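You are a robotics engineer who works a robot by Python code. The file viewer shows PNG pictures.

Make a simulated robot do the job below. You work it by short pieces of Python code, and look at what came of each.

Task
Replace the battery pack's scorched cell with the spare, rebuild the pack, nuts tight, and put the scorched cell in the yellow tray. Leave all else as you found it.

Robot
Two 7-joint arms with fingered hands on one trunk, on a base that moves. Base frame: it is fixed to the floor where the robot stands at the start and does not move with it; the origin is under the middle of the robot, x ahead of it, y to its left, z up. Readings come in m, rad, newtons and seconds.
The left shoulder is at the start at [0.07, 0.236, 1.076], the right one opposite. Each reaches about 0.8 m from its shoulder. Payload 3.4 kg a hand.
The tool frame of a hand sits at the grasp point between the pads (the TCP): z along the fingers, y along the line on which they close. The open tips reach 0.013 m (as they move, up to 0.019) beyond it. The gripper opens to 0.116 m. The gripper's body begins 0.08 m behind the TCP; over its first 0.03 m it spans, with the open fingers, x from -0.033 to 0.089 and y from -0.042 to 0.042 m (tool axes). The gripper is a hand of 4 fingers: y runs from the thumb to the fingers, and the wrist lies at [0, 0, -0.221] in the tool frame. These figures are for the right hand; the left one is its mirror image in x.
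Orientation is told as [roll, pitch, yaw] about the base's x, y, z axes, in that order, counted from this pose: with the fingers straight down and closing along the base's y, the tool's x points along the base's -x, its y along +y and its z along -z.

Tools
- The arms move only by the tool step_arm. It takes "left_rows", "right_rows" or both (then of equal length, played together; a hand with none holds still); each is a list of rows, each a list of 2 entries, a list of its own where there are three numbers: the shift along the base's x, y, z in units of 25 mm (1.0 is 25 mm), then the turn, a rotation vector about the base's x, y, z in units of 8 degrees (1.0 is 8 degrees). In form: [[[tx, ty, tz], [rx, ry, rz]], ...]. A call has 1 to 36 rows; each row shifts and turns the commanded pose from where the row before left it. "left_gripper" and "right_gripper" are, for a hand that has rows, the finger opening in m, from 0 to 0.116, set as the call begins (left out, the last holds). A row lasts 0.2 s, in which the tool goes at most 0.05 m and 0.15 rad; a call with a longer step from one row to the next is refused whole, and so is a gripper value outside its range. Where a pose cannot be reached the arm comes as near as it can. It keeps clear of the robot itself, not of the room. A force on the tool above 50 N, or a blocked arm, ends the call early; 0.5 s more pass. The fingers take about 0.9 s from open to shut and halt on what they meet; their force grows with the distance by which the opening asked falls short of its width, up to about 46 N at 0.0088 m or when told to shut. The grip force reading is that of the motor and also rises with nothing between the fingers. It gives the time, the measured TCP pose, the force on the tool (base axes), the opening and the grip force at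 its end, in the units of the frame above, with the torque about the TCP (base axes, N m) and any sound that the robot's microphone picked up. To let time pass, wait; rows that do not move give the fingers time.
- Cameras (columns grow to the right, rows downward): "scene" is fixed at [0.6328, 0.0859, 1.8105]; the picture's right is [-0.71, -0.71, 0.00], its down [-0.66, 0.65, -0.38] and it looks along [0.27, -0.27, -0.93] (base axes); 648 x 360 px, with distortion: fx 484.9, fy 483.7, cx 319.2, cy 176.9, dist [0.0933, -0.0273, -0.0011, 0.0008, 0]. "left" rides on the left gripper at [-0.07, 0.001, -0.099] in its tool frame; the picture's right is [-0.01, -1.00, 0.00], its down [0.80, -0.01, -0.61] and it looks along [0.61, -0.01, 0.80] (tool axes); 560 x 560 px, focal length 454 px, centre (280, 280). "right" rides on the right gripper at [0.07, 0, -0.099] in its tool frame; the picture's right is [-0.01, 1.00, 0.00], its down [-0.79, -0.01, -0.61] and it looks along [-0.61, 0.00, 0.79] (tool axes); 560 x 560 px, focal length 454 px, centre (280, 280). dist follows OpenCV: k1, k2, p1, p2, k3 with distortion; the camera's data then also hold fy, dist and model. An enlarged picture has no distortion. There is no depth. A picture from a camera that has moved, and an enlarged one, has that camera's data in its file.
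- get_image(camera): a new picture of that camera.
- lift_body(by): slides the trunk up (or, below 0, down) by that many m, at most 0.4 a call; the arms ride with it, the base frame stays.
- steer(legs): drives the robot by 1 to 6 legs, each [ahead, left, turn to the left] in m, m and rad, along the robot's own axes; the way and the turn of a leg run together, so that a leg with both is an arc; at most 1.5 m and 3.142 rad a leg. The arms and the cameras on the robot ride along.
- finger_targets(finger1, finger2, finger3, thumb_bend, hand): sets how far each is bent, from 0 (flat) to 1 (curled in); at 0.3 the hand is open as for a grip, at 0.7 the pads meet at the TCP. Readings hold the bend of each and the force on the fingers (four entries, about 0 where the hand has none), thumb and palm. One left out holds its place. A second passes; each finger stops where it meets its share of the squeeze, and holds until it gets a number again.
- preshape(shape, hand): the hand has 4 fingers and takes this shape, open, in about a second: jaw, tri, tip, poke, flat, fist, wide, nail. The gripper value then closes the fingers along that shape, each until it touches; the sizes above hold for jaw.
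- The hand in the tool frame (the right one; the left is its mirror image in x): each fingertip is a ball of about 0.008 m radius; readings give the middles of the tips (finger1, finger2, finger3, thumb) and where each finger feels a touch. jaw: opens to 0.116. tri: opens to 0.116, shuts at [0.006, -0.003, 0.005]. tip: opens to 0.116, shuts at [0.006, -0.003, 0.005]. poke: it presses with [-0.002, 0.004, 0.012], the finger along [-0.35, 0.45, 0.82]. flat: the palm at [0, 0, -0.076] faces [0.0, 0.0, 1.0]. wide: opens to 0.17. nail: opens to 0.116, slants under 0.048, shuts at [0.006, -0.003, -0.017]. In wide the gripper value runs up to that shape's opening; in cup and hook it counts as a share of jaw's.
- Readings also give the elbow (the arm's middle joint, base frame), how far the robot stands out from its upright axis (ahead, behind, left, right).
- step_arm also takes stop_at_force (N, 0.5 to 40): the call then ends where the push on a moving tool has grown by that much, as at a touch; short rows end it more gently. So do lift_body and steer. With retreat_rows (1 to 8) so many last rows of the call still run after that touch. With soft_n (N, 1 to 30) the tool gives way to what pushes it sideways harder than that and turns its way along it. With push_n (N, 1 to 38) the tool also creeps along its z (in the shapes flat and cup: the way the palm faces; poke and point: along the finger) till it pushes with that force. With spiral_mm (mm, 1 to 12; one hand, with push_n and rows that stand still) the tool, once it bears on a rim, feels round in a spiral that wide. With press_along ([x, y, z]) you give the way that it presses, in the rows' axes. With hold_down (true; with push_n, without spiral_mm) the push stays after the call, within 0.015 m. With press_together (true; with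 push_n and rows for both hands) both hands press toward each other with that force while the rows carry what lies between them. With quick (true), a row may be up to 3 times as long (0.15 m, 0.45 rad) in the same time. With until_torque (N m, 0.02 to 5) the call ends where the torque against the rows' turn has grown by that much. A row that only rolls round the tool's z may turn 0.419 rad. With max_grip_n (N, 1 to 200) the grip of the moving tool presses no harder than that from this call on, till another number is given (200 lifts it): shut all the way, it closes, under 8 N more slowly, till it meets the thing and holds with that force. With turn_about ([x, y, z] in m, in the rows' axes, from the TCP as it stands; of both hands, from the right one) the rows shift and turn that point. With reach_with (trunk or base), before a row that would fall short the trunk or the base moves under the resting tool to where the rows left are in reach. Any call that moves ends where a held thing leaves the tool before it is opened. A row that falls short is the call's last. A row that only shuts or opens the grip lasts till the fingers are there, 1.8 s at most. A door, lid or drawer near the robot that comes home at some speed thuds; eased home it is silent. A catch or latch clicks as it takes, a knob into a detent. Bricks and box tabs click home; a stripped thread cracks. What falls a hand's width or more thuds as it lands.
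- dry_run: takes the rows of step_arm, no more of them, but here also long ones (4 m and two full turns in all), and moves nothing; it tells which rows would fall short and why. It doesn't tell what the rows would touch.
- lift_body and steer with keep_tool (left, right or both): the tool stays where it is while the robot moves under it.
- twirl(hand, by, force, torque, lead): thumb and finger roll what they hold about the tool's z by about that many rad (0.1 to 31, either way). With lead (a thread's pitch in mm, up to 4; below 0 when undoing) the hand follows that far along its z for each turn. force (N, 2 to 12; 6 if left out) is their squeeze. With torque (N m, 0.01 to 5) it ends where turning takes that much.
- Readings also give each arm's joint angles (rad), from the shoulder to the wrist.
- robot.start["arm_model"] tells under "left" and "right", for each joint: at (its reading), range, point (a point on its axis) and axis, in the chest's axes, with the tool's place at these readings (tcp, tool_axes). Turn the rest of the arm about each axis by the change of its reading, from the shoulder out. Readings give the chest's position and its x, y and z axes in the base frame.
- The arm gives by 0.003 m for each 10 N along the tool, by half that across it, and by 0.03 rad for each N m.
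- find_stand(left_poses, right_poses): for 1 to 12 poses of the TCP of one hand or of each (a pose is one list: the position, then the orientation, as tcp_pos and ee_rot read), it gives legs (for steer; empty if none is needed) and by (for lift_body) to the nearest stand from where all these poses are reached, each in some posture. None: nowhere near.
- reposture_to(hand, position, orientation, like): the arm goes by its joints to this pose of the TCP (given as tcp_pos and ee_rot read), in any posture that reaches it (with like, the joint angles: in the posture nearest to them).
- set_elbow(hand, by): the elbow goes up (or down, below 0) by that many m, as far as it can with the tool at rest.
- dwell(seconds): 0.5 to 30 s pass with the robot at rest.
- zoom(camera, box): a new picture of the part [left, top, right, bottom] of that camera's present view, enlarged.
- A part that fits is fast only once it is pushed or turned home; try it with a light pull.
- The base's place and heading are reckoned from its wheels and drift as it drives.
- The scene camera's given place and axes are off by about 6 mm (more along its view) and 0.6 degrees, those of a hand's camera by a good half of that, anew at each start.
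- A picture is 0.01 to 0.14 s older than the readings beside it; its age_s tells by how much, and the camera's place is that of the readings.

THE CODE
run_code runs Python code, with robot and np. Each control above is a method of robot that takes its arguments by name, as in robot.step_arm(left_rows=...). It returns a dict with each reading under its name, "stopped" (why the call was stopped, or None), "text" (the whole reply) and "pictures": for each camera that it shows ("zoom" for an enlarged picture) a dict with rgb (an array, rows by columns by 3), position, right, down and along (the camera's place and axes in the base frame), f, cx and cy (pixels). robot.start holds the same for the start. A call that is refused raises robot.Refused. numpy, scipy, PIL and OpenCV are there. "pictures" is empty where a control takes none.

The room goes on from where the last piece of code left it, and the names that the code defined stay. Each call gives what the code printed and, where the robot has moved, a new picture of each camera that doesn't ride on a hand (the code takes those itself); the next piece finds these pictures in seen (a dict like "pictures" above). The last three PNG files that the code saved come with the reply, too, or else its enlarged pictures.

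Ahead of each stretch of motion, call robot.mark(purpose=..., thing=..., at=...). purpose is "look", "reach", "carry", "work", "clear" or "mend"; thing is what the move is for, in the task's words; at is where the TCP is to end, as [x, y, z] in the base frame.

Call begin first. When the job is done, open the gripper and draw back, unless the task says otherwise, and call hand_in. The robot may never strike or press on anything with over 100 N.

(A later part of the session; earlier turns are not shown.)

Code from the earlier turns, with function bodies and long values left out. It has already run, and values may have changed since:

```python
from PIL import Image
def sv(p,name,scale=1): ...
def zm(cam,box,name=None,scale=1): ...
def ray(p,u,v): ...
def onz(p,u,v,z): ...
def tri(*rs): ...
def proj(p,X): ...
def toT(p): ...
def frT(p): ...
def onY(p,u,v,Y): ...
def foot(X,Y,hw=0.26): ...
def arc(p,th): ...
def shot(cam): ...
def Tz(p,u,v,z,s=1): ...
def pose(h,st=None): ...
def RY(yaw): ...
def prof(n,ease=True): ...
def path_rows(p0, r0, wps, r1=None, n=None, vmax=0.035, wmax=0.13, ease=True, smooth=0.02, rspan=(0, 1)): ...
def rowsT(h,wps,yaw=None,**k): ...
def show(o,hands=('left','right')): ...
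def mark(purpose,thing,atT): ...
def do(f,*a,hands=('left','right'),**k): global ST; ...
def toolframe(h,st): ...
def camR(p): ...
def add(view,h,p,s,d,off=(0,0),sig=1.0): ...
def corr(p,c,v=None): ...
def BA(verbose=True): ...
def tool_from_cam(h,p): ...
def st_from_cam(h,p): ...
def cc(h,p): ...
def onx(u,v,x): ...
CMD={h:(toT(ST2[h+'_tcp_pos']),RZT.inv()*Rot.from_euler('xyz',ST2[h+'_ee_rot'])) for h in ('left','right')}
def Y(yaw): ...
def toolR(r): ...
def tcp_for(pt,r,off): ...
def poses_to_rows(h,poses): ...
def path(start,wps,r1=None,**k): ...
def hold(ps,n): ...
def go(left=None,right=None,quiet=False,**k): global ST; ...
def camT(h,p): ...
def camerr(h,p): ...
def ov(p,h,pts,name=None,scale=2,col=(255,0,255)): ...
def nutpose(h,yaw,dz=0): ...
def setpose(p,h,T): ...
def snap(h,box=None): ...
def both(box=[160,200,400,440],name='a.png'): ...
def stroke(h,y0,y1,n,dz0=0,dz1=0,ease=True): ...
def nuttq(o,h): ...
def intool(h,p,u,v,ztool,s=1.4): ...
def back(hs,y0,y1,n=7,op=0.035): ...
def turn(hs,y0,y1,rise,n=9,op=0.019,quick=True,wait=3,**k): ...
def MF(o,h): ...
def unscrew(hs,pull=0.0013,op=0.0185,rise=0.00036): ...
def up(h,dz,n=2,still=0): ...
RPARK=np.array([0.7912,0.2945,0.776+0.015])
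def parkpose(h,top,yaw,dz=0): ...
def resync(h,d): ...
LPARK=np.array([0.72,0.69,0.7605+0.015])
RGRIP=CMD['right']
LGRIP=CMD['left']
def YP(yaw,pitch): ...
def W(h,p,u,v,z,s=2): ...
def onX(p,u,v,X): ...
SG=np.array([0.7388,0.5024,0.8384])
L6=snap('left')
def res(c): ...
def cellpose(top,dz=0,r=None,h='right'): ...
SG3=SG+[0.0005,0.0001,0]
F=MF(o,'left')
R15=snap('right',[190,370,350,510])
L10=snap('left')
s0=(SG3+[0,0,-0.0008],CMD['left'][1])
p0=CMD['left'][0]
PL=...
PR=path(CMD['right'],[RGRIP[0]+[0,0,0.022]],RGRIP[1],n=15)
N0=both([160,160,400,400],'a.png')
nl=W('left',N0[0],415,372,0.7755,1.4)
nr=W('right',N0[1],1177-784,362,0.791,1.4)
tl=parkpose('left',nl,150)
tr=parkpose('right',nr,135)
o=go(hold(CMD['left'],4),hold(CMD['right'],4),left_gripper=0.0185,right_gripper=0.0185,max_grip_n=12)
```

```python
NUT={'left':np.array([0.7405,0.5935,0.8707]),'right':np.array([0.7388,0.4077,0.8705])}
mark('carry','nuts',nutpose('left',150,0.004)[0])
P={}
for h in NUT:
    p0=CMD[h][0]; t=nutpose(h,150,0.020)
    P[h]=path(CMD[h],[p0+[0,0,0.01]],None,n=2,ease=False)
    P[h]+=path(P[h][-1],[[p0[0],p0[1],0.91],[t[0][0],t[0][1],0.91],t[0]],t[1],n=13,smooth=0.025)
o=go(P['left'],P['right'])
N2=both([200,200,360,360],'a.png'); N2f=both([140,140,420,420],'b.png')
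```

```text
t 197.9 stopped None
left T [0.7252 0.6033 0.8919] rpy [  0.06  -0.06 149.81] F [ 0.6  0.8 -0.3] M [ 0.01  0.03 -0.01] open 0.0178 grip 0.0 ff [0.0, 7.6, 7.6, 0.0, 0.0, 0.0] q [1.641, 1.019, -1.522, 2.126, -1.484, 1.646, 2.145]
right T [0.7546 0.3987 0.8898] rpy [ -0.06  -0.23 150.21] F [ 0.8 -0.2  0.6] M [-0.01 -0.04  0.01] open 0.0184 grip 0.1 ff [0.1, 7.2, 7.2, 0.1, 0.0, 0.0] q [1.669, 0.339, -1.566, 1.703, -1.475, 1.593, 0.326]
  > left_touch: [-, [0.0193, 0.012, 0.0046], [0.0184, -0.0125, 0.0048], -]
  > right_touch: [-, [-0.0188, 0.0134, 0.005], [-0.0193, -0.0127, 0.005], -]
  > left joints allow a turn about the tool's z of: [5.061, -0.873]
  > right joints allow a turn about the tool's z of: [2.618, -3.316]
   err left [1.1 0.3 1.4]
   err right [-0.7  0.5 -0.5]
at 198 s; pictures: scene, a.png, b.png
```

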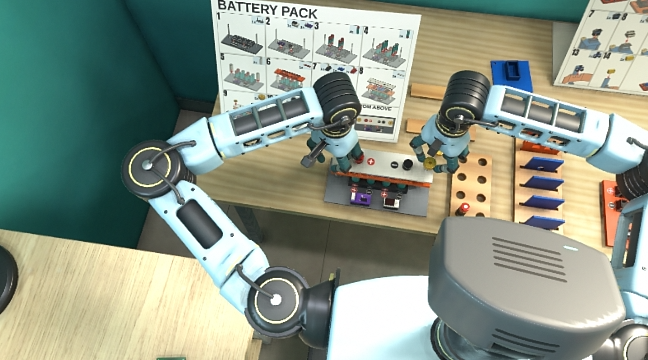

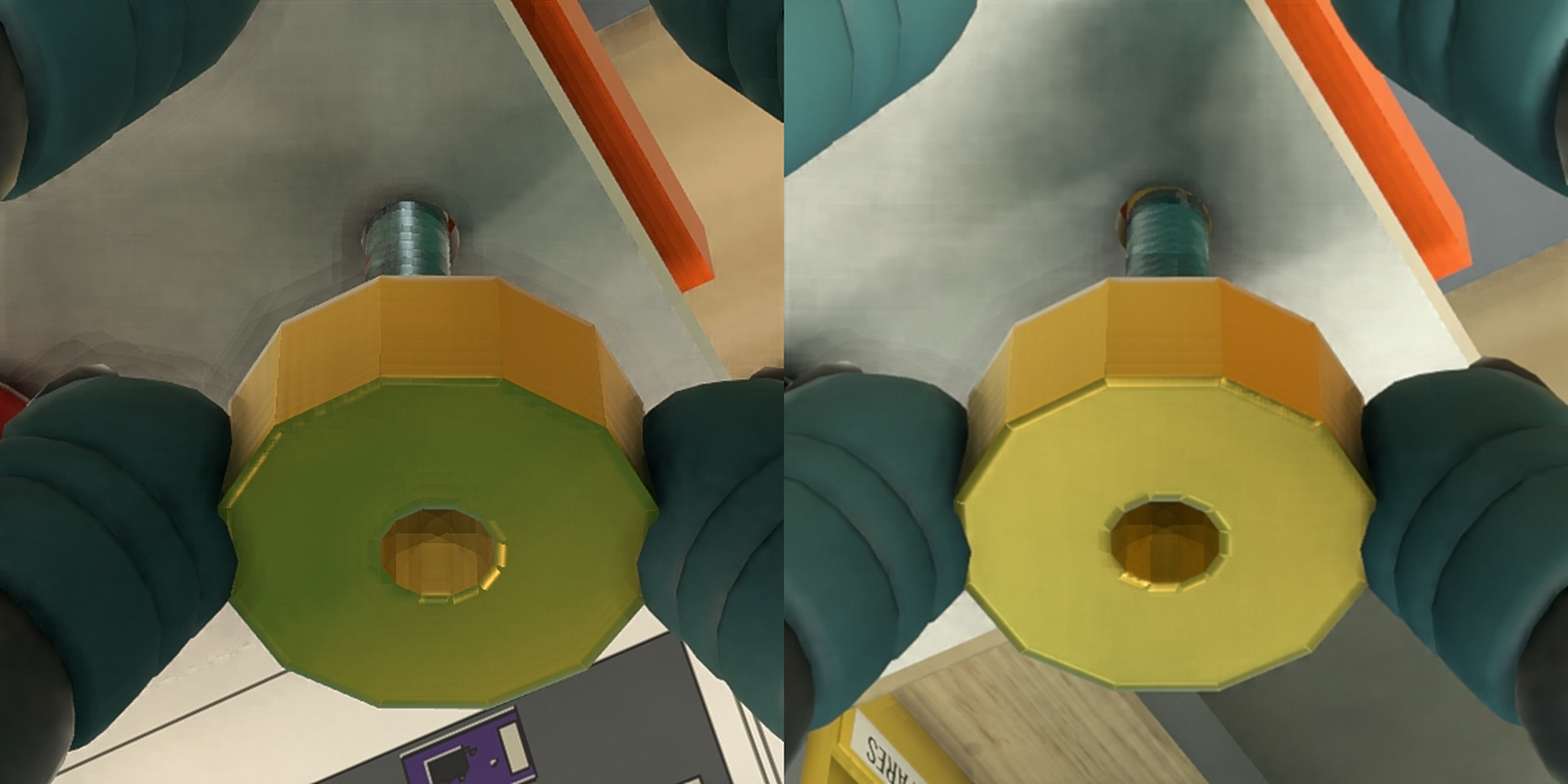

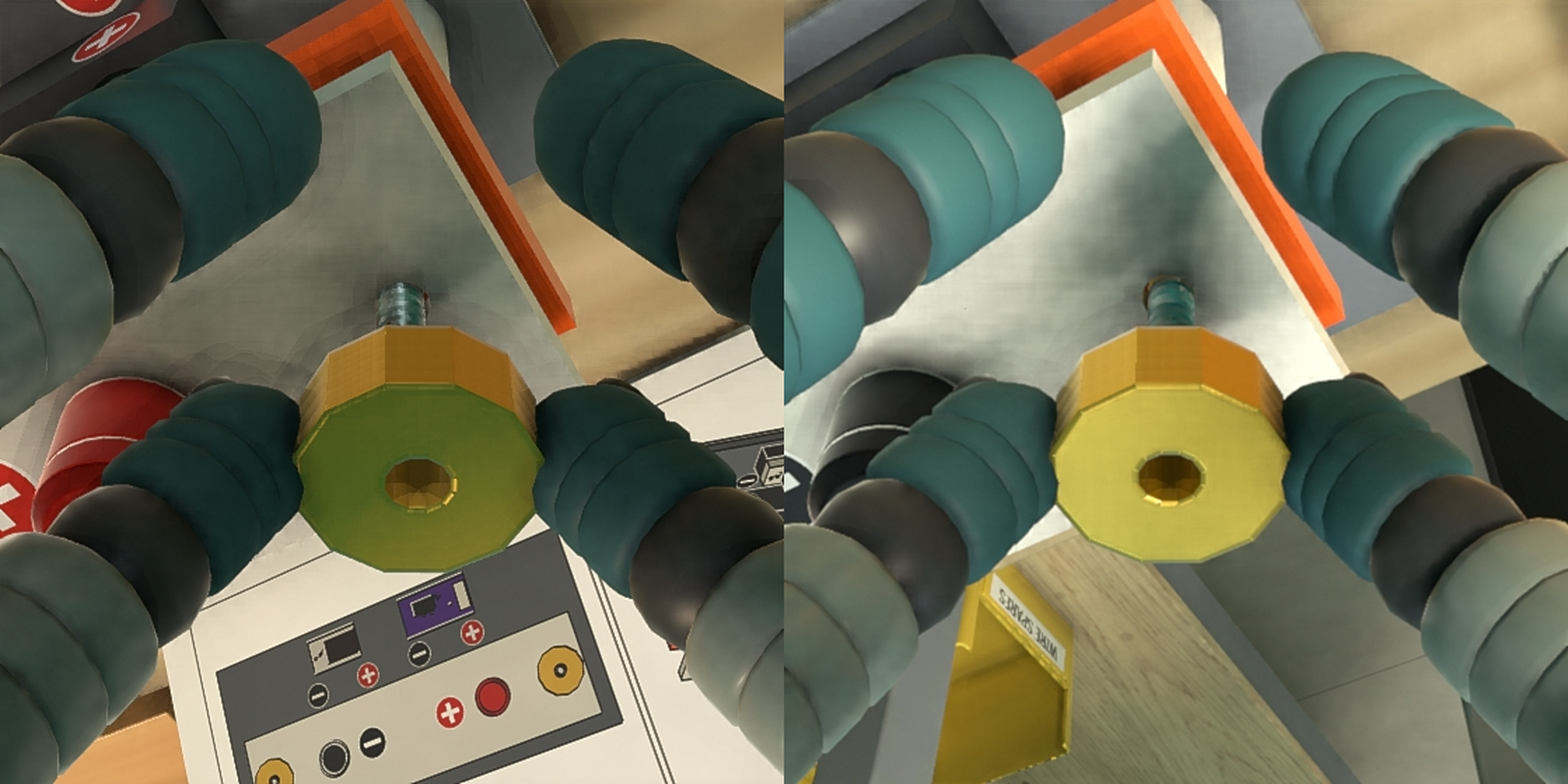

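```python
rodL=W('left',N2[0],407.5,235,0.8558,1.4); rodR=W('right',N2[1],1168-784,228,0.8557,1.4)
for h,p,a,b,zl,rod in (('left',N2[0],(218,511),(654,597),0.8907,rodL),('right',N2[1],(953-784,503),(1372-784,584),0.8905,rodR)):
    for z in (zl-0.001,zl,zl+0.001):
        A=W(h,p,*a,z,1.4);B=W(h,p,*b,z,1.4); print(h,z,'nut',(A+B)/2,'dia',round(np.linalg.norm(A-B),5),'rod',rod)
print(np.linalg.norm(W('left',N2f[0],394,19,0.835,1.4)-W('left',N2f[0],576,327,0.835,1.4)),np.linalg.norm(W('right',N2f[1],1166-784,19,0.835,1.4)-W('right',N2f[1],1344-784,320,0.835,1.4)))
print(W('left',N2f[0],388,68,0.8558,1.4),W('left',N2f[0],576,327,0.835,1.4),W('right',N2f[1],1154-784,66,0.8558,1.4),W('right',N2f[1],1344-784,320,0.835,1.4))
```

```text
left 0.8897 nut [0.7411 0.5934 0.8897] dia 0.02688 rod [0.7399 0.5922 0.8558]
left 0.8907 nut [0.7403 0.5939 0.8907] dia 0.02661 rod [0.7399 0.5922 0.8558]
left 0.8917 nut [0.7395 0.5943 0.8917] dia 0.02633 rod [0.7399 0.5922 0.8558]
right 0.8895 nut [0.7384 0.4079 0.8895] dia 0.02661 rod [0.7393 0.4072 0.8557]
right 0.8905 nut [0.7392 0.4074 0.8905] dia 0.02635 rod [0.7393 0.4072 0.8557]
right 0.8915 nut [0.7399 0.407  0.8915] dia 0.02609 rod [0.7393 0.4072 0.8557]
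0.05359573879236185 0.05331674500786324
[0.7124 0.6062 0.8558] [0.7685 0.6057 0.835 ] [0.7673 0.3929 0.8558] [0.7112 0.3938 0.835 ]
at 198 s; pictures: none, as the robot has not moved
```

```python
NUT['left'][:2]+=[0.0003,-0.0020]; NUT['right'][:2]+=[-0.0005,0.0002]
P={h:[nutpose(h,150,z) for z in (0.017,0.014,0.012,0.010,0.008,0.008,0.008)] for h in NUT}
o=go(P['left'],P['right']); print([MF(o,h) for h in NUT])
N3=both([200,200,360,360],'a.png')
```

```text
t 199.5 stopped None
left T [0.7242 0.602  0.8789] rpy [  0.06  -0.06 149.81] F [0.6 0.5 0. ] M [-0.03 -0.02 -0.03] open 0.0177 grip 0.1 ff [0.1, 8.6, 8.5, 0.0, 0.0, 0.1] q [1.614, 1.019, -1.538, 2.131, -1.515, 1.62, 2.15]
right T [0.7543 0.3997 0.8781] rpy [  0.06  -0.23 150.1 ] F [ 0.3 -0.8 -0.6] M [ 0.04 -0.    0.01] open 0.0183 grip 0.0 ff [0.1, 8.0, 8.1, 0.0, 0.0, 0.0] q [1.651, 0.337, -1.581, 1.707, -1.492, 1.576, 0.332]
  > left_touch: [-, [0.0193, 0.0124, 0.0051], [0.0189, -0.0123, 0.0039], -]
  > right_touch: [-, [-0.0183, 0.0129, 0.0053], [-0.019, -0.0116, 0.0053], -]
  > left joints allow a turn about the tool's z of: [5.061, -0.873]
  > right joints allow a turn about the tool's z of: [2.618, -3.316]
   err left [-0.1  1.   0.4]
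   err right [-0.4  1.3 -0.2]
[array([ 0.0158, -0.2838,  0.33  ]), array([ 0.2459,  0.3033, -0.62  ])]
at 200 s; pictures: scene, a.png
```

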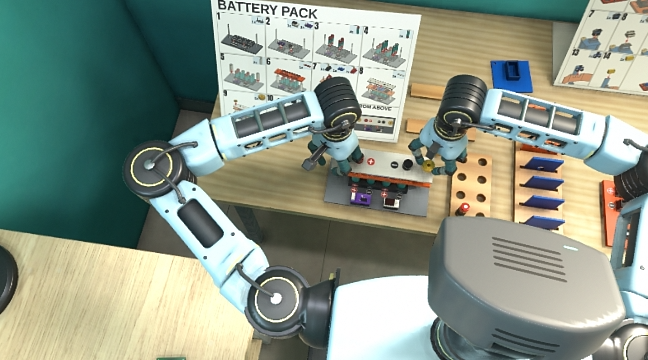

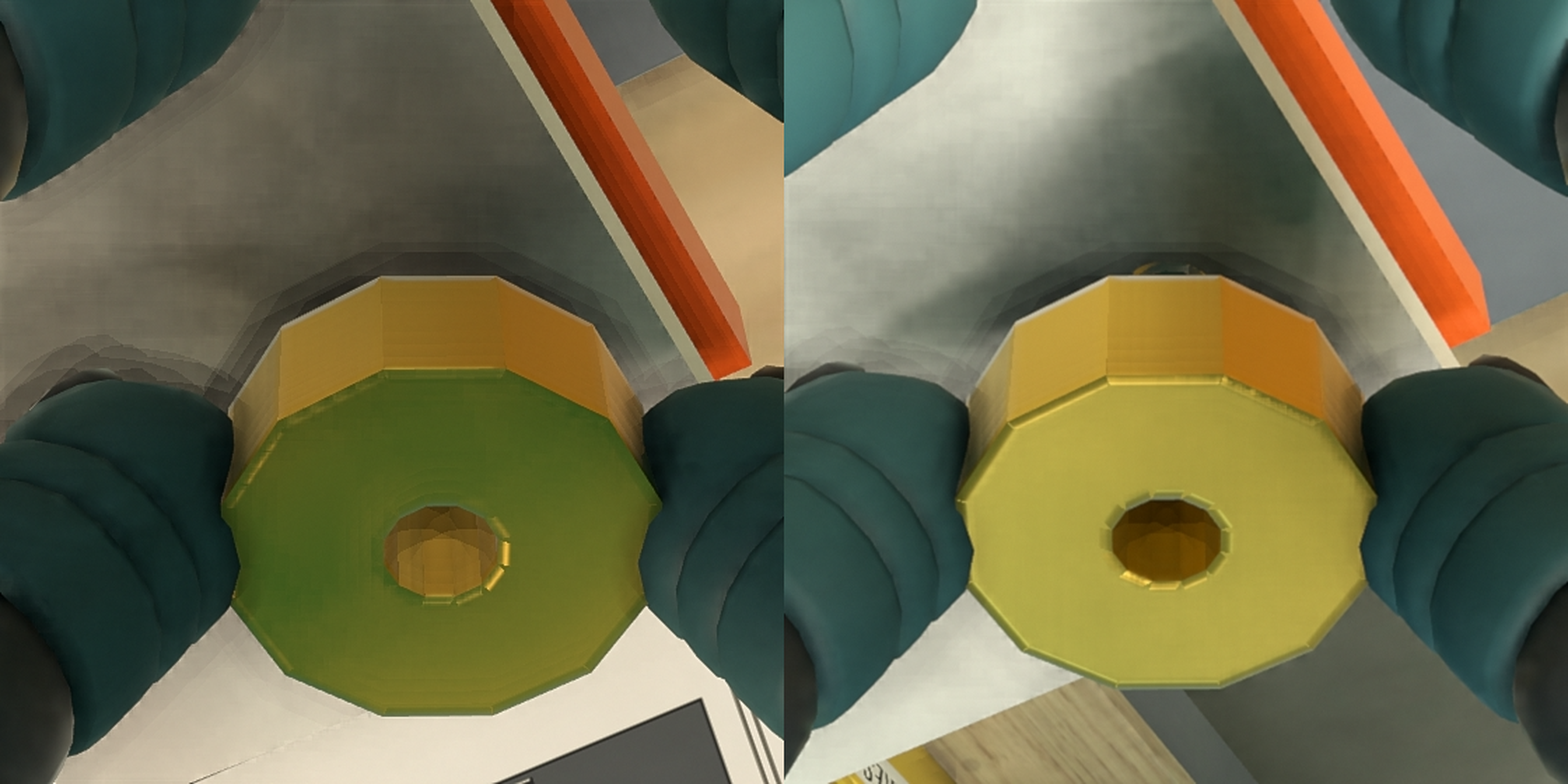

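```python
NUT['left'][:2]+=[0.0007,-0.0004]
P={h:[nutpose(h,150,z) for z in (0.007,0.0055,0.004,0.003,0.003,0.003)] for h in NUT}
o=go(P['left'],P['right']); print([MF(o,h) for h in NUT])
N4=both([200,240,360,400],'a.png')
```

```text
t 201.3 stopped None
left T [0.7253 0.6012 0.8731] rpy [ -0.06   0.   150.1 ] F [1.1 0.9 2.3] M [-0.03 -0.04  0.03] open 0.0177 grip 0.1 ff [0.0, 10.4, 11.4, 0.0, 0.0, 0.0] q [1.606, 1.016, -1.543, 2.129, -1.529, 1.609, 2.15]
right T [0.7537 0.3999 0.8734] rpy [ -0.06  -0.23 150.21] F [-1.5  0.3 -0.1] M [-0.02  0.06  0.03] open 0.0183 grip 0.0 ff [0.0, 10.4, 9.6, 0.0, 0.1, 0.0] q [1.641, 0.339, -1.588, 1.707, -1.503, 1.566, 0.33]
  > left_touch: [-, [0.0185, 0.0119, 0.0047], [0.0188, -0.0132, 0.005], -]
  > right_touch: [-, [-0.0184, 0.013, 0.0049], [-0.0192, -0.0118, 0.0051], -]
  > left joints allow a turn about the tool's z of: [5.061, -0.873]
  > right joints allow a turn about the tool's z of: [2.618, -3.316]
   err left [ 0.2  0.6 -0.4]
   err right [-1.   1.5  0.1]
[array([1.0452, 0.9581, 2.33  ]), array([-1.2842, -0.4373,  0.49  ])]
at 201 s; pictures: scene, a.png
```

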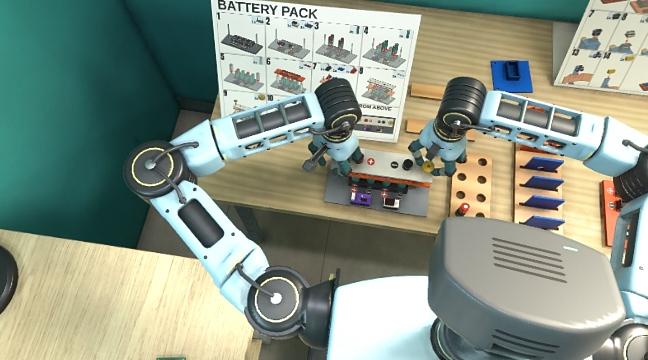

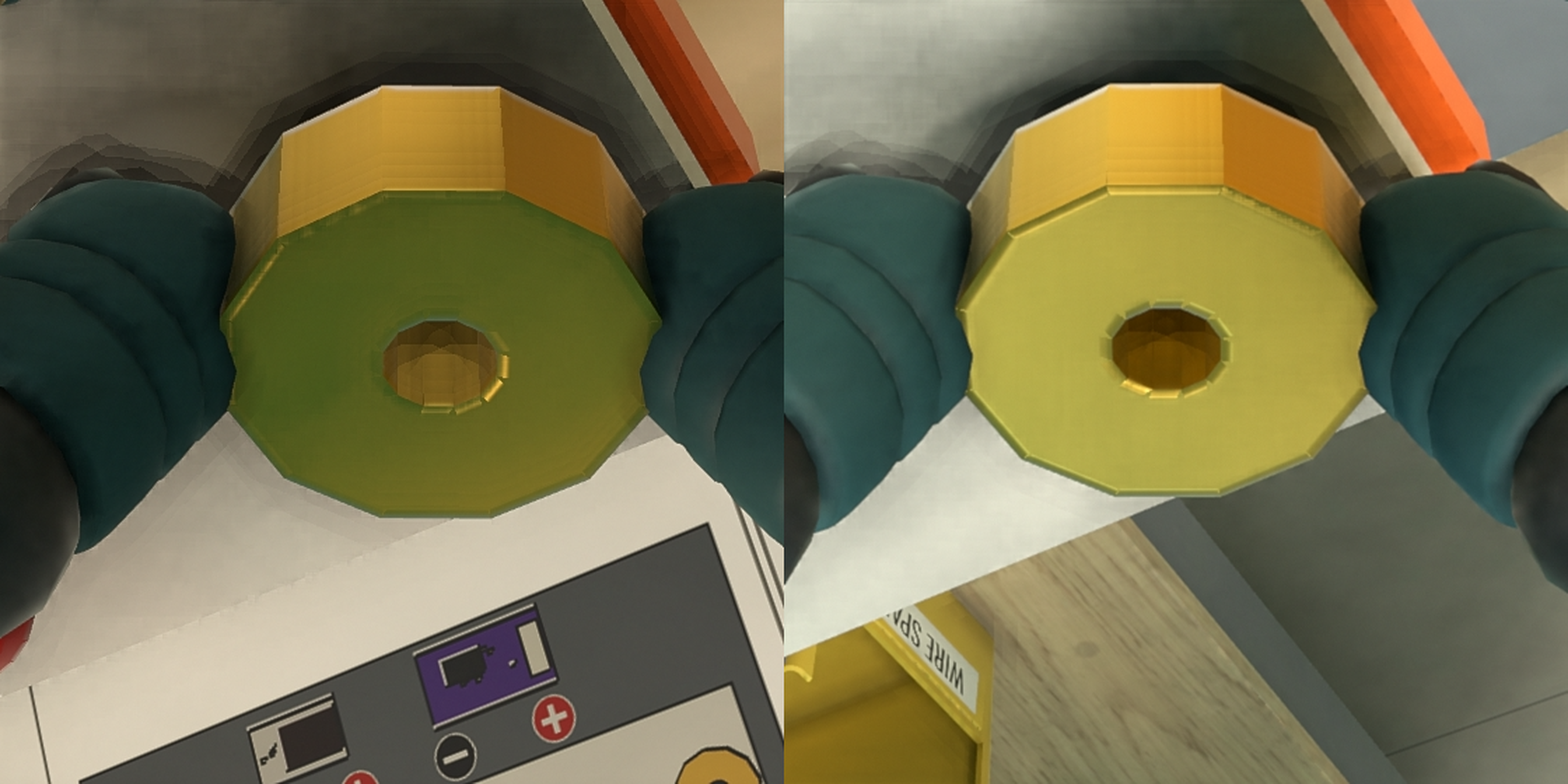

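```python
NUT['left'][:2]+=[0.0003,0.0003]; NUT['right'][:2]+=[-0.0004,-0.0001]
mark('work','nuts',nutpose('left',30,0)[0])
z0={'left':0.0028,'right':0.0022}
P={h:[nutpose(h,150,z0[h])]+stroke(h,150,30,16,z0[h],z0[h]-0.0004) for h in NUT}
for h in P: P[h]+=hold(P[h][-1],2)
o=go(P['left'],P['right']); print([(MF(o,h),nuttq(o,h)) for h in NUT])
N5=both([200,240,360,400],'a.png')
P={h:[nutpose(h,30,z0[h]+0.002)]*3 for h in NUT}
o=go(P['left'],P['right']); print([(MF(o,h),nuttq(o,h)) for h in NUT])
```

```text
t 205.4 stopped None
left T [0.7578 0.6017 0.8729] rpy [-0.06  0.06 30.01] F [-5.3 -1.3  2.3] M [-0.05  0.02 -0.04] open 0.0177 grip 0.1 ff [0.0, 13.5, 11.7, 0.1, 0.0, 0.0] q [1.59, 0.949, -1.532, 1.991, -1.541, 1.614, -0.016]
right T [0.7221 0.3994 0.8724] rpy [-0.23  0.   29.61] F [ 4.8  0.6 -0.9] M [ 0.04 -0.   -0.01] open 0.018 grip 0.1 ff [0.0, 10.6, 12.9, 0.0, 0.0, 0.1] q [1.674, 0.365, -1.613, 1.843, -1.485, 1.539, 2.539]
  > left_touch: [-, [0.0177, 0.0131, 0.0051], [0.0197, -0.0127, 0.005], -]
  > right_touch: [-, [-0.0187, 0.012, 0.0054], [-0.0186, -0.0133, 0.0062], -]
  > left joints allow a turn about the tool's z of: [2.967, -2.967]
  > right joints allow a turn about the tool's z of: [0.524, -5.411]
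   err left [-0.4  0.8 -0. ]
   err right [0.7 1.1 0.3]
[(array([-4.9676, -0.9568,  1.05  ]), -0.012), (array([ 4.3018,  0.6379, -0.78  ]), 0.025)]
t 206.3 stopped None
left T [0.758  0.601  0.8738] rpy [-0.06 -0.06 30.01] F [-3.2 -0.3 -2.5] M [ 0.02 -0.04 -0.01] open 0.0176 grip 0.0 ff [0.0, 13.4, 11.6, 0.1, 0.0, 0.0] q [1.593, 0.948, -1.531, 1.993, -1.539, 1.618, -0.014]
right T [0.7222 0.3994 0.8742] rpy [-0.23  0.11 29.61] F [ 4.6 -0.7 -2.3] M [-0.03  0.03 -0.01] open 0.0179 grip 0.0 ff [0.0, 10.5, 12.7, 0.0, 0.1, 0.0] q [1.676, 0.365, -1.611, 1.845, -1.484, 1.543, 2.541]
  > left_touch: [-, [0.0174, 0.0125, 0.0049], [0.0195, -0.0119, 0.0047], -]
  > right_touch: [-, [-0.0191, 0.0131, 0.0046], [-0.0181, -0.0132, 0.0053], -]
  > left joints allow a turn about the tool's z of: [2.967, -2.967]
  > right joints allow a turn about the tool's z of: [0.524, -5.411]
   err left [-0.2  0.1 -1.5]
   err right [ 0.7  1.1 -0.3]
[(array([-4.5898, -0.4897, -2.3   ]), 0.016), (array([ 3.7803, -0.7393, -2.29  ]), 0.045)]
at 206 s; pictures: scene, a.png
```

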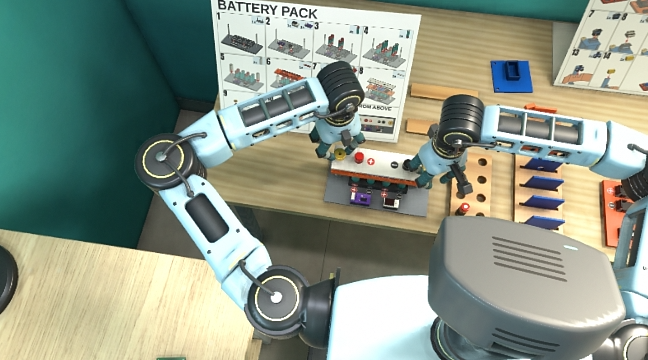

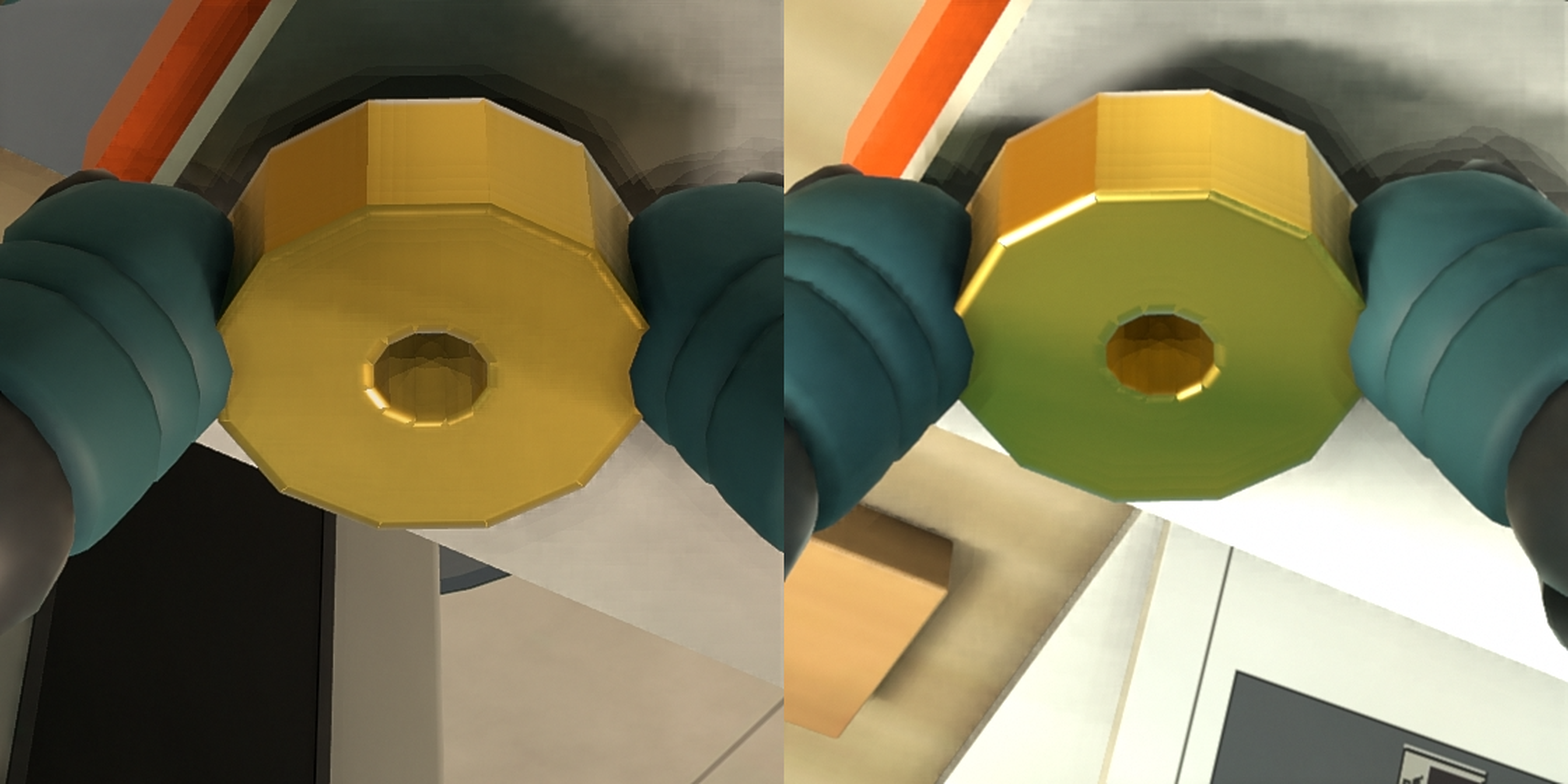

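```python
NUT['left'][:2]+=[-0.0008,0.0003]; NUT['right'][:2]+=[0.0007,-0.0003]
DZ={'left':0.0035,'right':0.0035}; NT={'left':1,'right':1}
def screw(hs,op=0.0185,drop=0.00032):
    back(hs,30,150,n=7)
    P={}
    for h in hs:
        s=stroke(h,150,30,8,DZ[h],max(DZ[h]-drop,0)); P[h]=hold(CMD[h],3)+s
    o=go(**P,quiet=True,quick=True,**{h+'_gripper':op for h in hs}); T={}
    for h in hs:
        DZ[h]=max(DZ[h]-drop,0); NT[h]+=1; F=toT(o[h+'_wrist_force']); T[h]=nuttq(o,h)
        print(o['clock'],h,NT[h],'F',F.round(1),'tq',T[h],'ff',o[h+'_finger forces'][:4],'dz',round(DZ[h]*1000,2),[l for l in o['text'].split('\n') if 'sound' in l or 'hear' in l])
    return o,T
for i in range(4):
    o,T=screw(['left','right'])
    if o['stopped'] or max(T.values())>0.07: break
N6=both([200,240,360,400],'a.png')
```

```text
212.9 left 2 F [ 0.9 -0.  -1.5] tq 0.022 ff [0.0, 4.5, 4.4, 0.1] dz 3.18 []
212.9 right 2 F [ 0.3 -0.3 -2. ] tq 0.048 ff [0.0, 4.6, 4.4, 0.0] dz 3.18 []
219.5 left 3 F [1.4 1.7 1.6] tq 0.015 ff [0.0, 6.1, 5.8, 0.0] dz 2.86 []
219.5 right 3 F [ 0.7 -0.3 -1.7] tq 0.061 ff [0.0, 4.8, 5.5, 0.1] dz 2.86 []
225.7 left 4 F [ 0.1 -0.1 -1.8] tq 0.038 ff [0.0, 4.3, 4.7, 0.0] dz 2.54 []
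225.7 right 4 F [-0.4 -0.2 -1.4] tq 0.06 ff [0.1, 4.4, 4.0, 0.0] dz 2.54 []
232.2 left 5 F [ 0.6 -1.3 -1.1] tq 0.014 ff [0.1, 4.4, 5.5, 0.1] dz 2.22 []
232.2 right 5 F [-1.1  0.2 -1.6] tq 0.046 ff [0.0, 5.1, 4.4, 0.0] dz 2.22 []
at 232 s; pictures: scene, a.png
```

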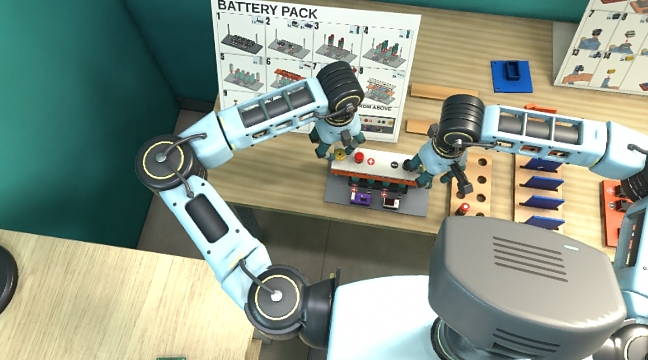

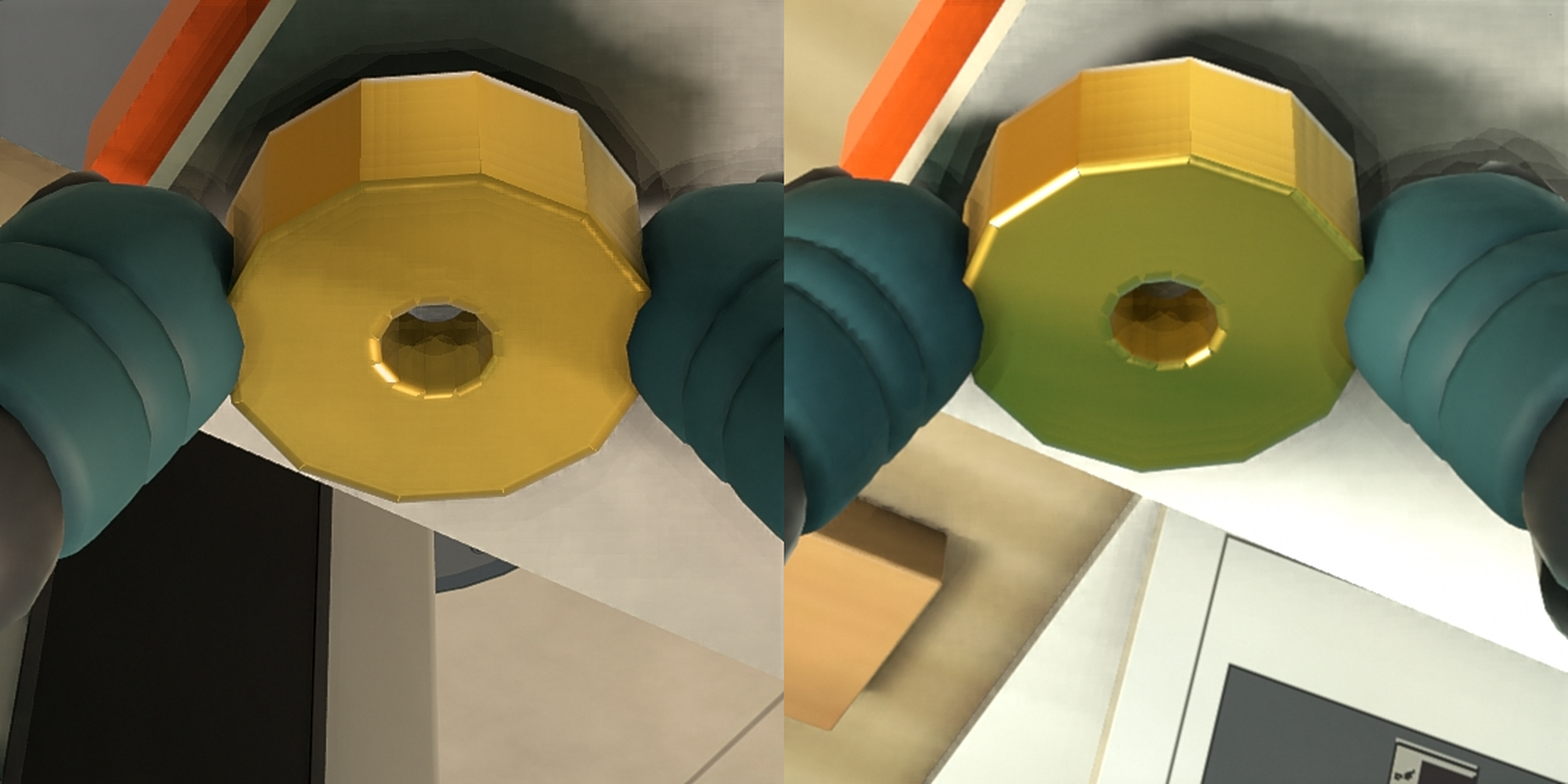

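```python
DZ['left']-=0.0003; DZ['right']-=0.0008
for i in range(6):
    o,T=screw(['left','right'])
    if o['stopped'] or max(T.values())>0.095: break
N7=both([200,240,360,400],'a.png')
```

```text
238.4 left 6 F [1.3 0.2 0. ] tq 0.031 ff [0.1, 4.5, 4.8, 0.1] dz 1.6 []
238.4 right 6 F [-0.6  0.8 -0.5] tq 0.012 ff [0.1, 4.9, 3.9, 0.0] dz 1.1 []
244.8 left 7 F [ 0.4 -0.4 -0.3] tq 0.009 ff [0.0, 4.8, 4.7, 0.1] dz 1.28 []
244.8 right 7 F [ 1.7  0.8 -0.6] tq 0.053 ff [0.0, 4.6, 5.3, 0.0] dz 0.78 []
251.3 left 8 F [ 0.9  0.4 -1.4] tq -0.012 ff [0.1, 5.0, 4.4, 0.0] dz 0.96 []
251.3 right 8 F [-0.4  0.  -1.5] tq 0.006 ff [0.0, 3.8, 4.5, 0.0] dz 0.46 []
257.5 left 9 F [ 0.4  0.1 -0.9] tq 0.027 ff [0.0, 4.4, 4.8, 0.0] dz 0.64 []
257.5 right 9 F [-2.1  0.2  0.2] tq -0.003 ff [0.0, 5.5, 4.7, 0.0] dz 0.14 []
263.9 left 10 F [-0.5 -0.1  1.2] tq 0.012 ff [0.1, 3.9, 4.5, 0.0] dz 0.32 []
263.9 right 10 F [-1.1 -0.1  0.7] tq 0.021 ff [0.0, 5.3, 5.0, 0.0] dz 0 []
270.3 left 11 F [-1.2 -0.8 -2.1] tq 0.029 ff [0.0, 4.0, 4.5, 0.0] dz 0.0 []
270.3 right 11 F [-1.8 -0.4 -2.3] tq -0.0 ff [0.0, 4.6, 4.2, 0.1] dz 0 []
at 270 s; pictures: scene, a.png
```

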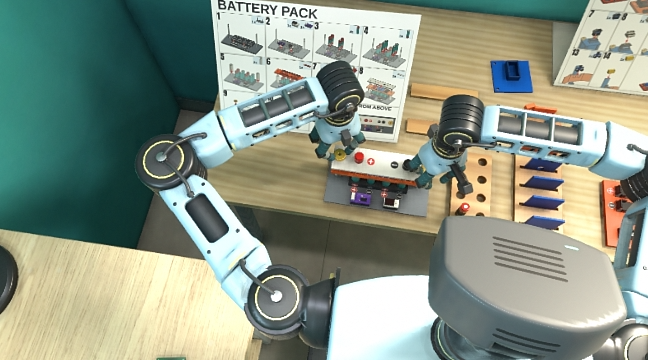

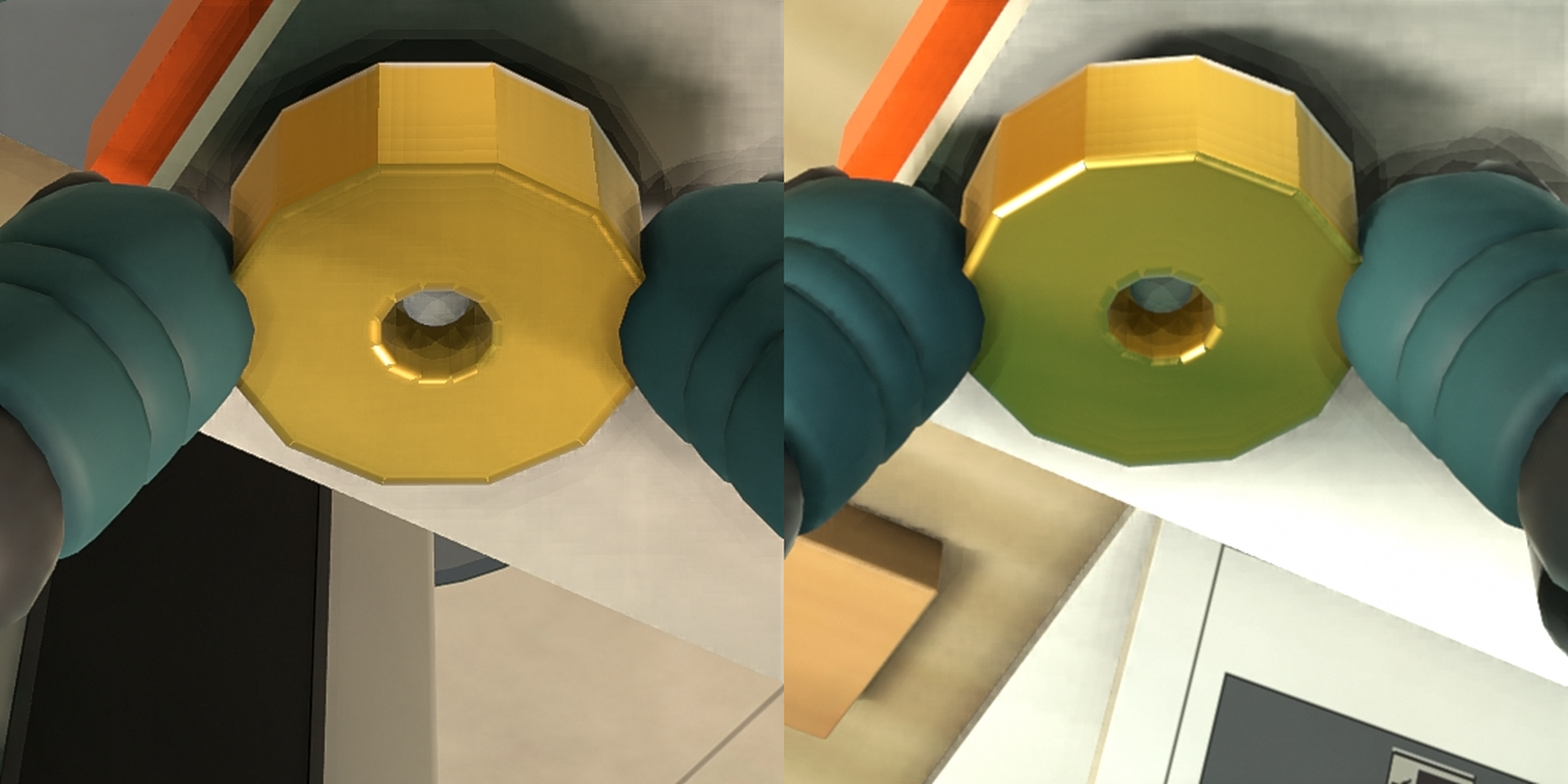

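```python
DZ={'left':-0.001,'right':-0.001}
hs=['left','right']
back(hs,30,150,n=7)
N8=both([200,240,360,400],'a.png')
o=go(hold(CMD['left'],3),hold(CMD['right'],3),left_gripper=0.0,right_gripper=0.0,max_grip_n=18)
def part(hs,y0,y1,n=None):
    n=n or int(np.ceil(abs(y1-y0)/8.4))
    P={h:stroke(h,y0,y1,n,DZ[h],DZ[h],ease=False) for h in hs}
    o=go(**P,quiet=True); T={}
    for h in hs:
        T[h]=nuttq(o,h); print(o['clock'],h,y1,'F',toT(o[h+'_wrist_force']).round(1),'tq',T[h],'ff',o[h+'_finger forces'][:4],[l for l in o['text'].split('\n') if 'sound' in l or 'hear' in l])
    return T
T=part(hs,150,90)
if max(T.values())<0.1: T=part(hs,90,30)
N9=both([200,240,360,400],'b.png')
```

```text
t 275.7 stopped None
left T [0.725  0.6014 0.8719] rpy [ -0.11   0.06 150.39] F [ 0.  -2.  -2.8] M [-0.    0.03 -0.04] open 0.0032 grip 18.8 ff [0.0, 16.5, 15.4, 0.1, 0.1, 0.0] q [1.585, 1.018, -1.532, 2.133, -1.543, 1.609, 2.155]
right T [0.7557 0.3986 0.8723] rpy [  0.17  -0.23 149.93] F [-0.1 -0.9 -1.4] M [-0.05  0.04  0.03] open 0.0039 grip 17.5 ff [0.0, 17.0, 16.5, 0.0, 0.0, 0.0] q [1.618, 0.339, -1.573, 1.705, -1.524, 1.578, 0.332]
  > left_touch: [-, [0.0189, 0.0119, 0.0051], [0.0187, -0.0129, 0.004], -]
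  > right_touch: [-, [-0.0192, 0.0126, 0.0043], [-0.0176, -0.0119, 0.0039], -]
  > left joints allow a turn about the tool's z of: [5.061, -0.873]
  > right joints allow a turn about the tool's z of: [2.618, -3.316]
   err left [0.5 0.2 2.4]
   err right [0.7 0.6 3. ]
278.1 left 90 F [ 0.9  0.5 -1.8] tq 0.034 ff [0.0, 16.1, 17.2, 0.1] []
278.1 right 90 F [-0.4 -2.1  1.4] tq 0.033 ff [0.0, 16.7, 16.7, 0.0] []
280.5 left 30 F [ 0.4  3.6 -0.6] tq 0.066 ff [0.0, 18.2, 15.6, 0.1] []
280.5 right 30 F [-0.7 -2.6 -1.4] tq 0.005 ff [0.0, 15.3, 17.3, 0.0] []
at 280 s; pictures: scene, a.png, b.png
```

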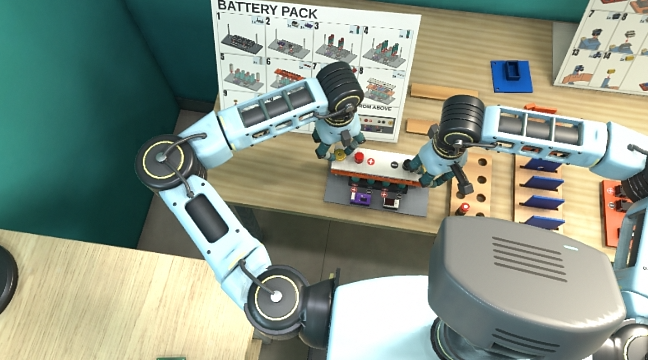

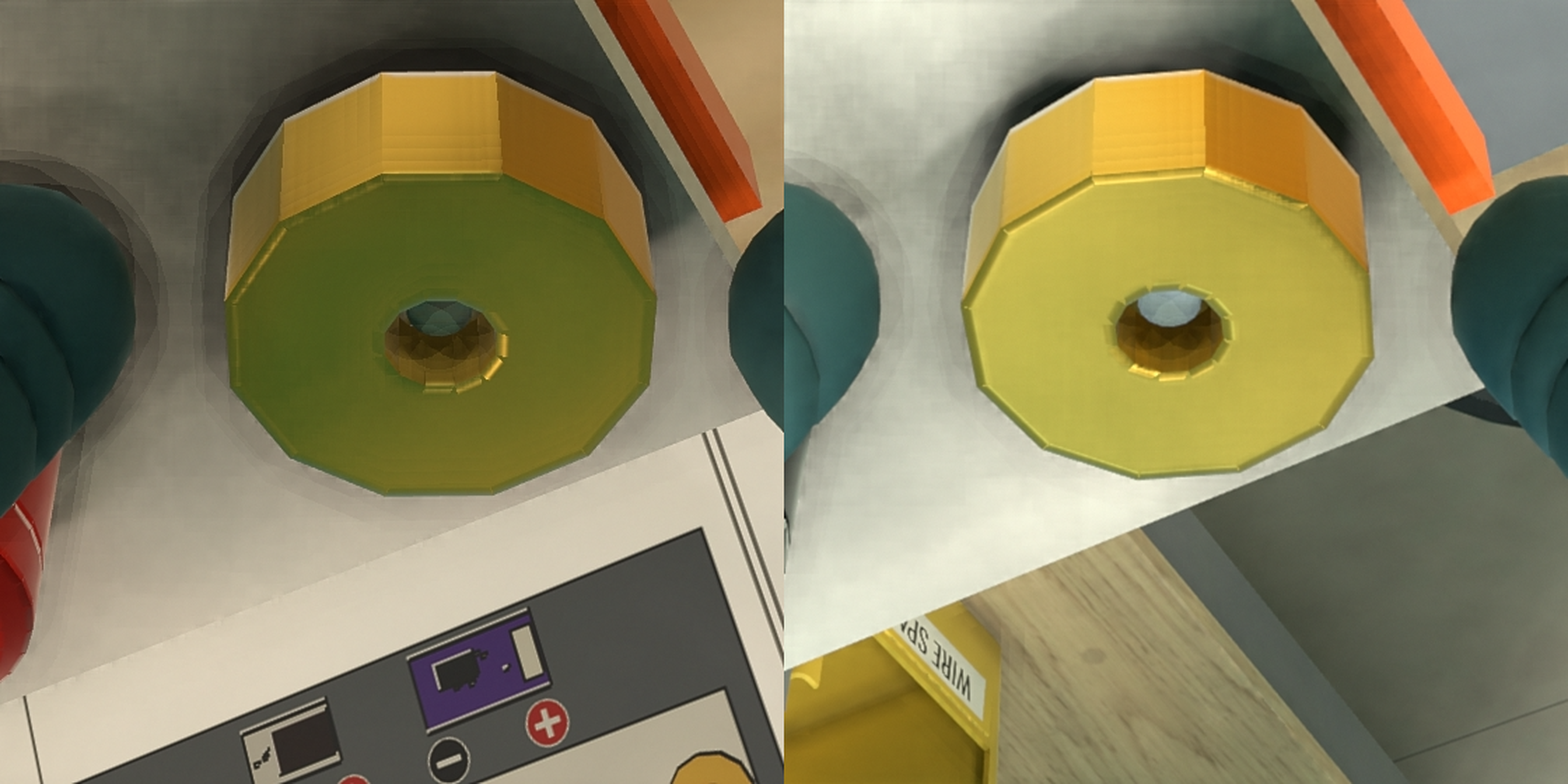

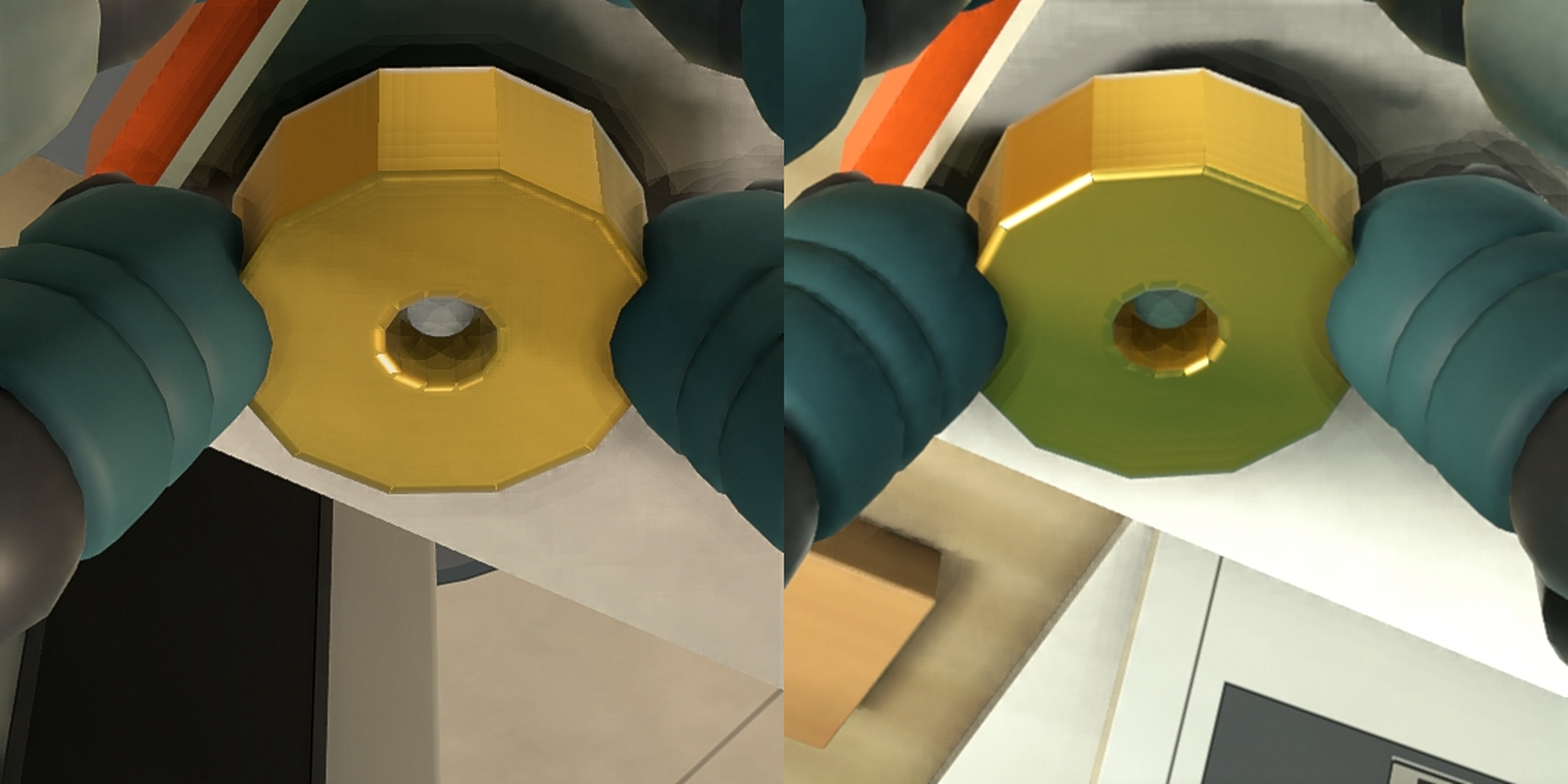

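```python
for h in hs: resync(h,[0.3,0.4,2.2])
DZ={'left':-0.0003,'right':-0.0003}
back(hs,30,150,n=7)
o=go(hold(CMD['left'],3),hold(CMD['right'],3),left_gripper=0.0,right_gripper=0.0,max_grip_n=20)
N10=both([200,240,360,400],'a.png')
T=part(hs,150,100)
if max(T.values())<0.15: T=part(hs,100,65)
N11=both([200,240,360,400],'b.png')
```

```text
t 286.3 stopped None
left T [0.7253 0.6011 0.8712] rpy [ -0.17   0.06 150.21] F [-0.5 -0.  -1. ] M [0.01 0.03 0.  ] open 0.005 grip 20.5 ff [0.0, 16.9, 16.4, 0.1, 0.1, 0.0] q [1.613, 1.018, -1.552, 2.133, -1.527, 1.604, 2.154]
right T [0.7552 0.398  0.8706] rpy [  0.23  -0.17 149.93] F [ 0.6  0.6 -1.2] M [-0.01  0.01  0.01] open 0.0043 grip 19.9 ff [0.0, 17.1, 17.6, 0.1, 0.0, 0.0] q [1.621, 0.339, -1.569, 1.707, -1.518, 1.583, 0.333]
  > left_touch: [-, [0.0183, 0.0123, 0.0051], [0.0189, -0.0129, 0.0035], -]
  > right_touch: [-, [-0.0196, 0.0134, 0.0043], [-0.0171, -0.0126, 0.0042], -]
  > left joints allow a turn about the tool's z of: [5.061, -0.873]
  > right joints allow a turn about the tool's z of: [2.618, -3.316]
   err left [ 0.8 -0.1  1. ]
   err right [0.2 0.  0.6]
288.1 left 100 F [-1.2  1.5 -3. ] tq 0.038 ff [0.0, 17.2, 16.7, 0.1] []
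288.1 right 100 F [-1.5 -1.9 -2.4] tq 0.036 ff [0.0, 18.5, 17.5, 0.1] []
289.8 left 65 F [-0.4  1.  -1. ] tq 0.035 ff [0.0, 17.9, 17.4, 0.0] []
289.8 right 65 F [-1.1 -0.6 -1.2] tq 0.107 ff [0.0, 18.3, 17.8, 0.1] []
at 290 s; pictures: scene, a.png, b.png
```

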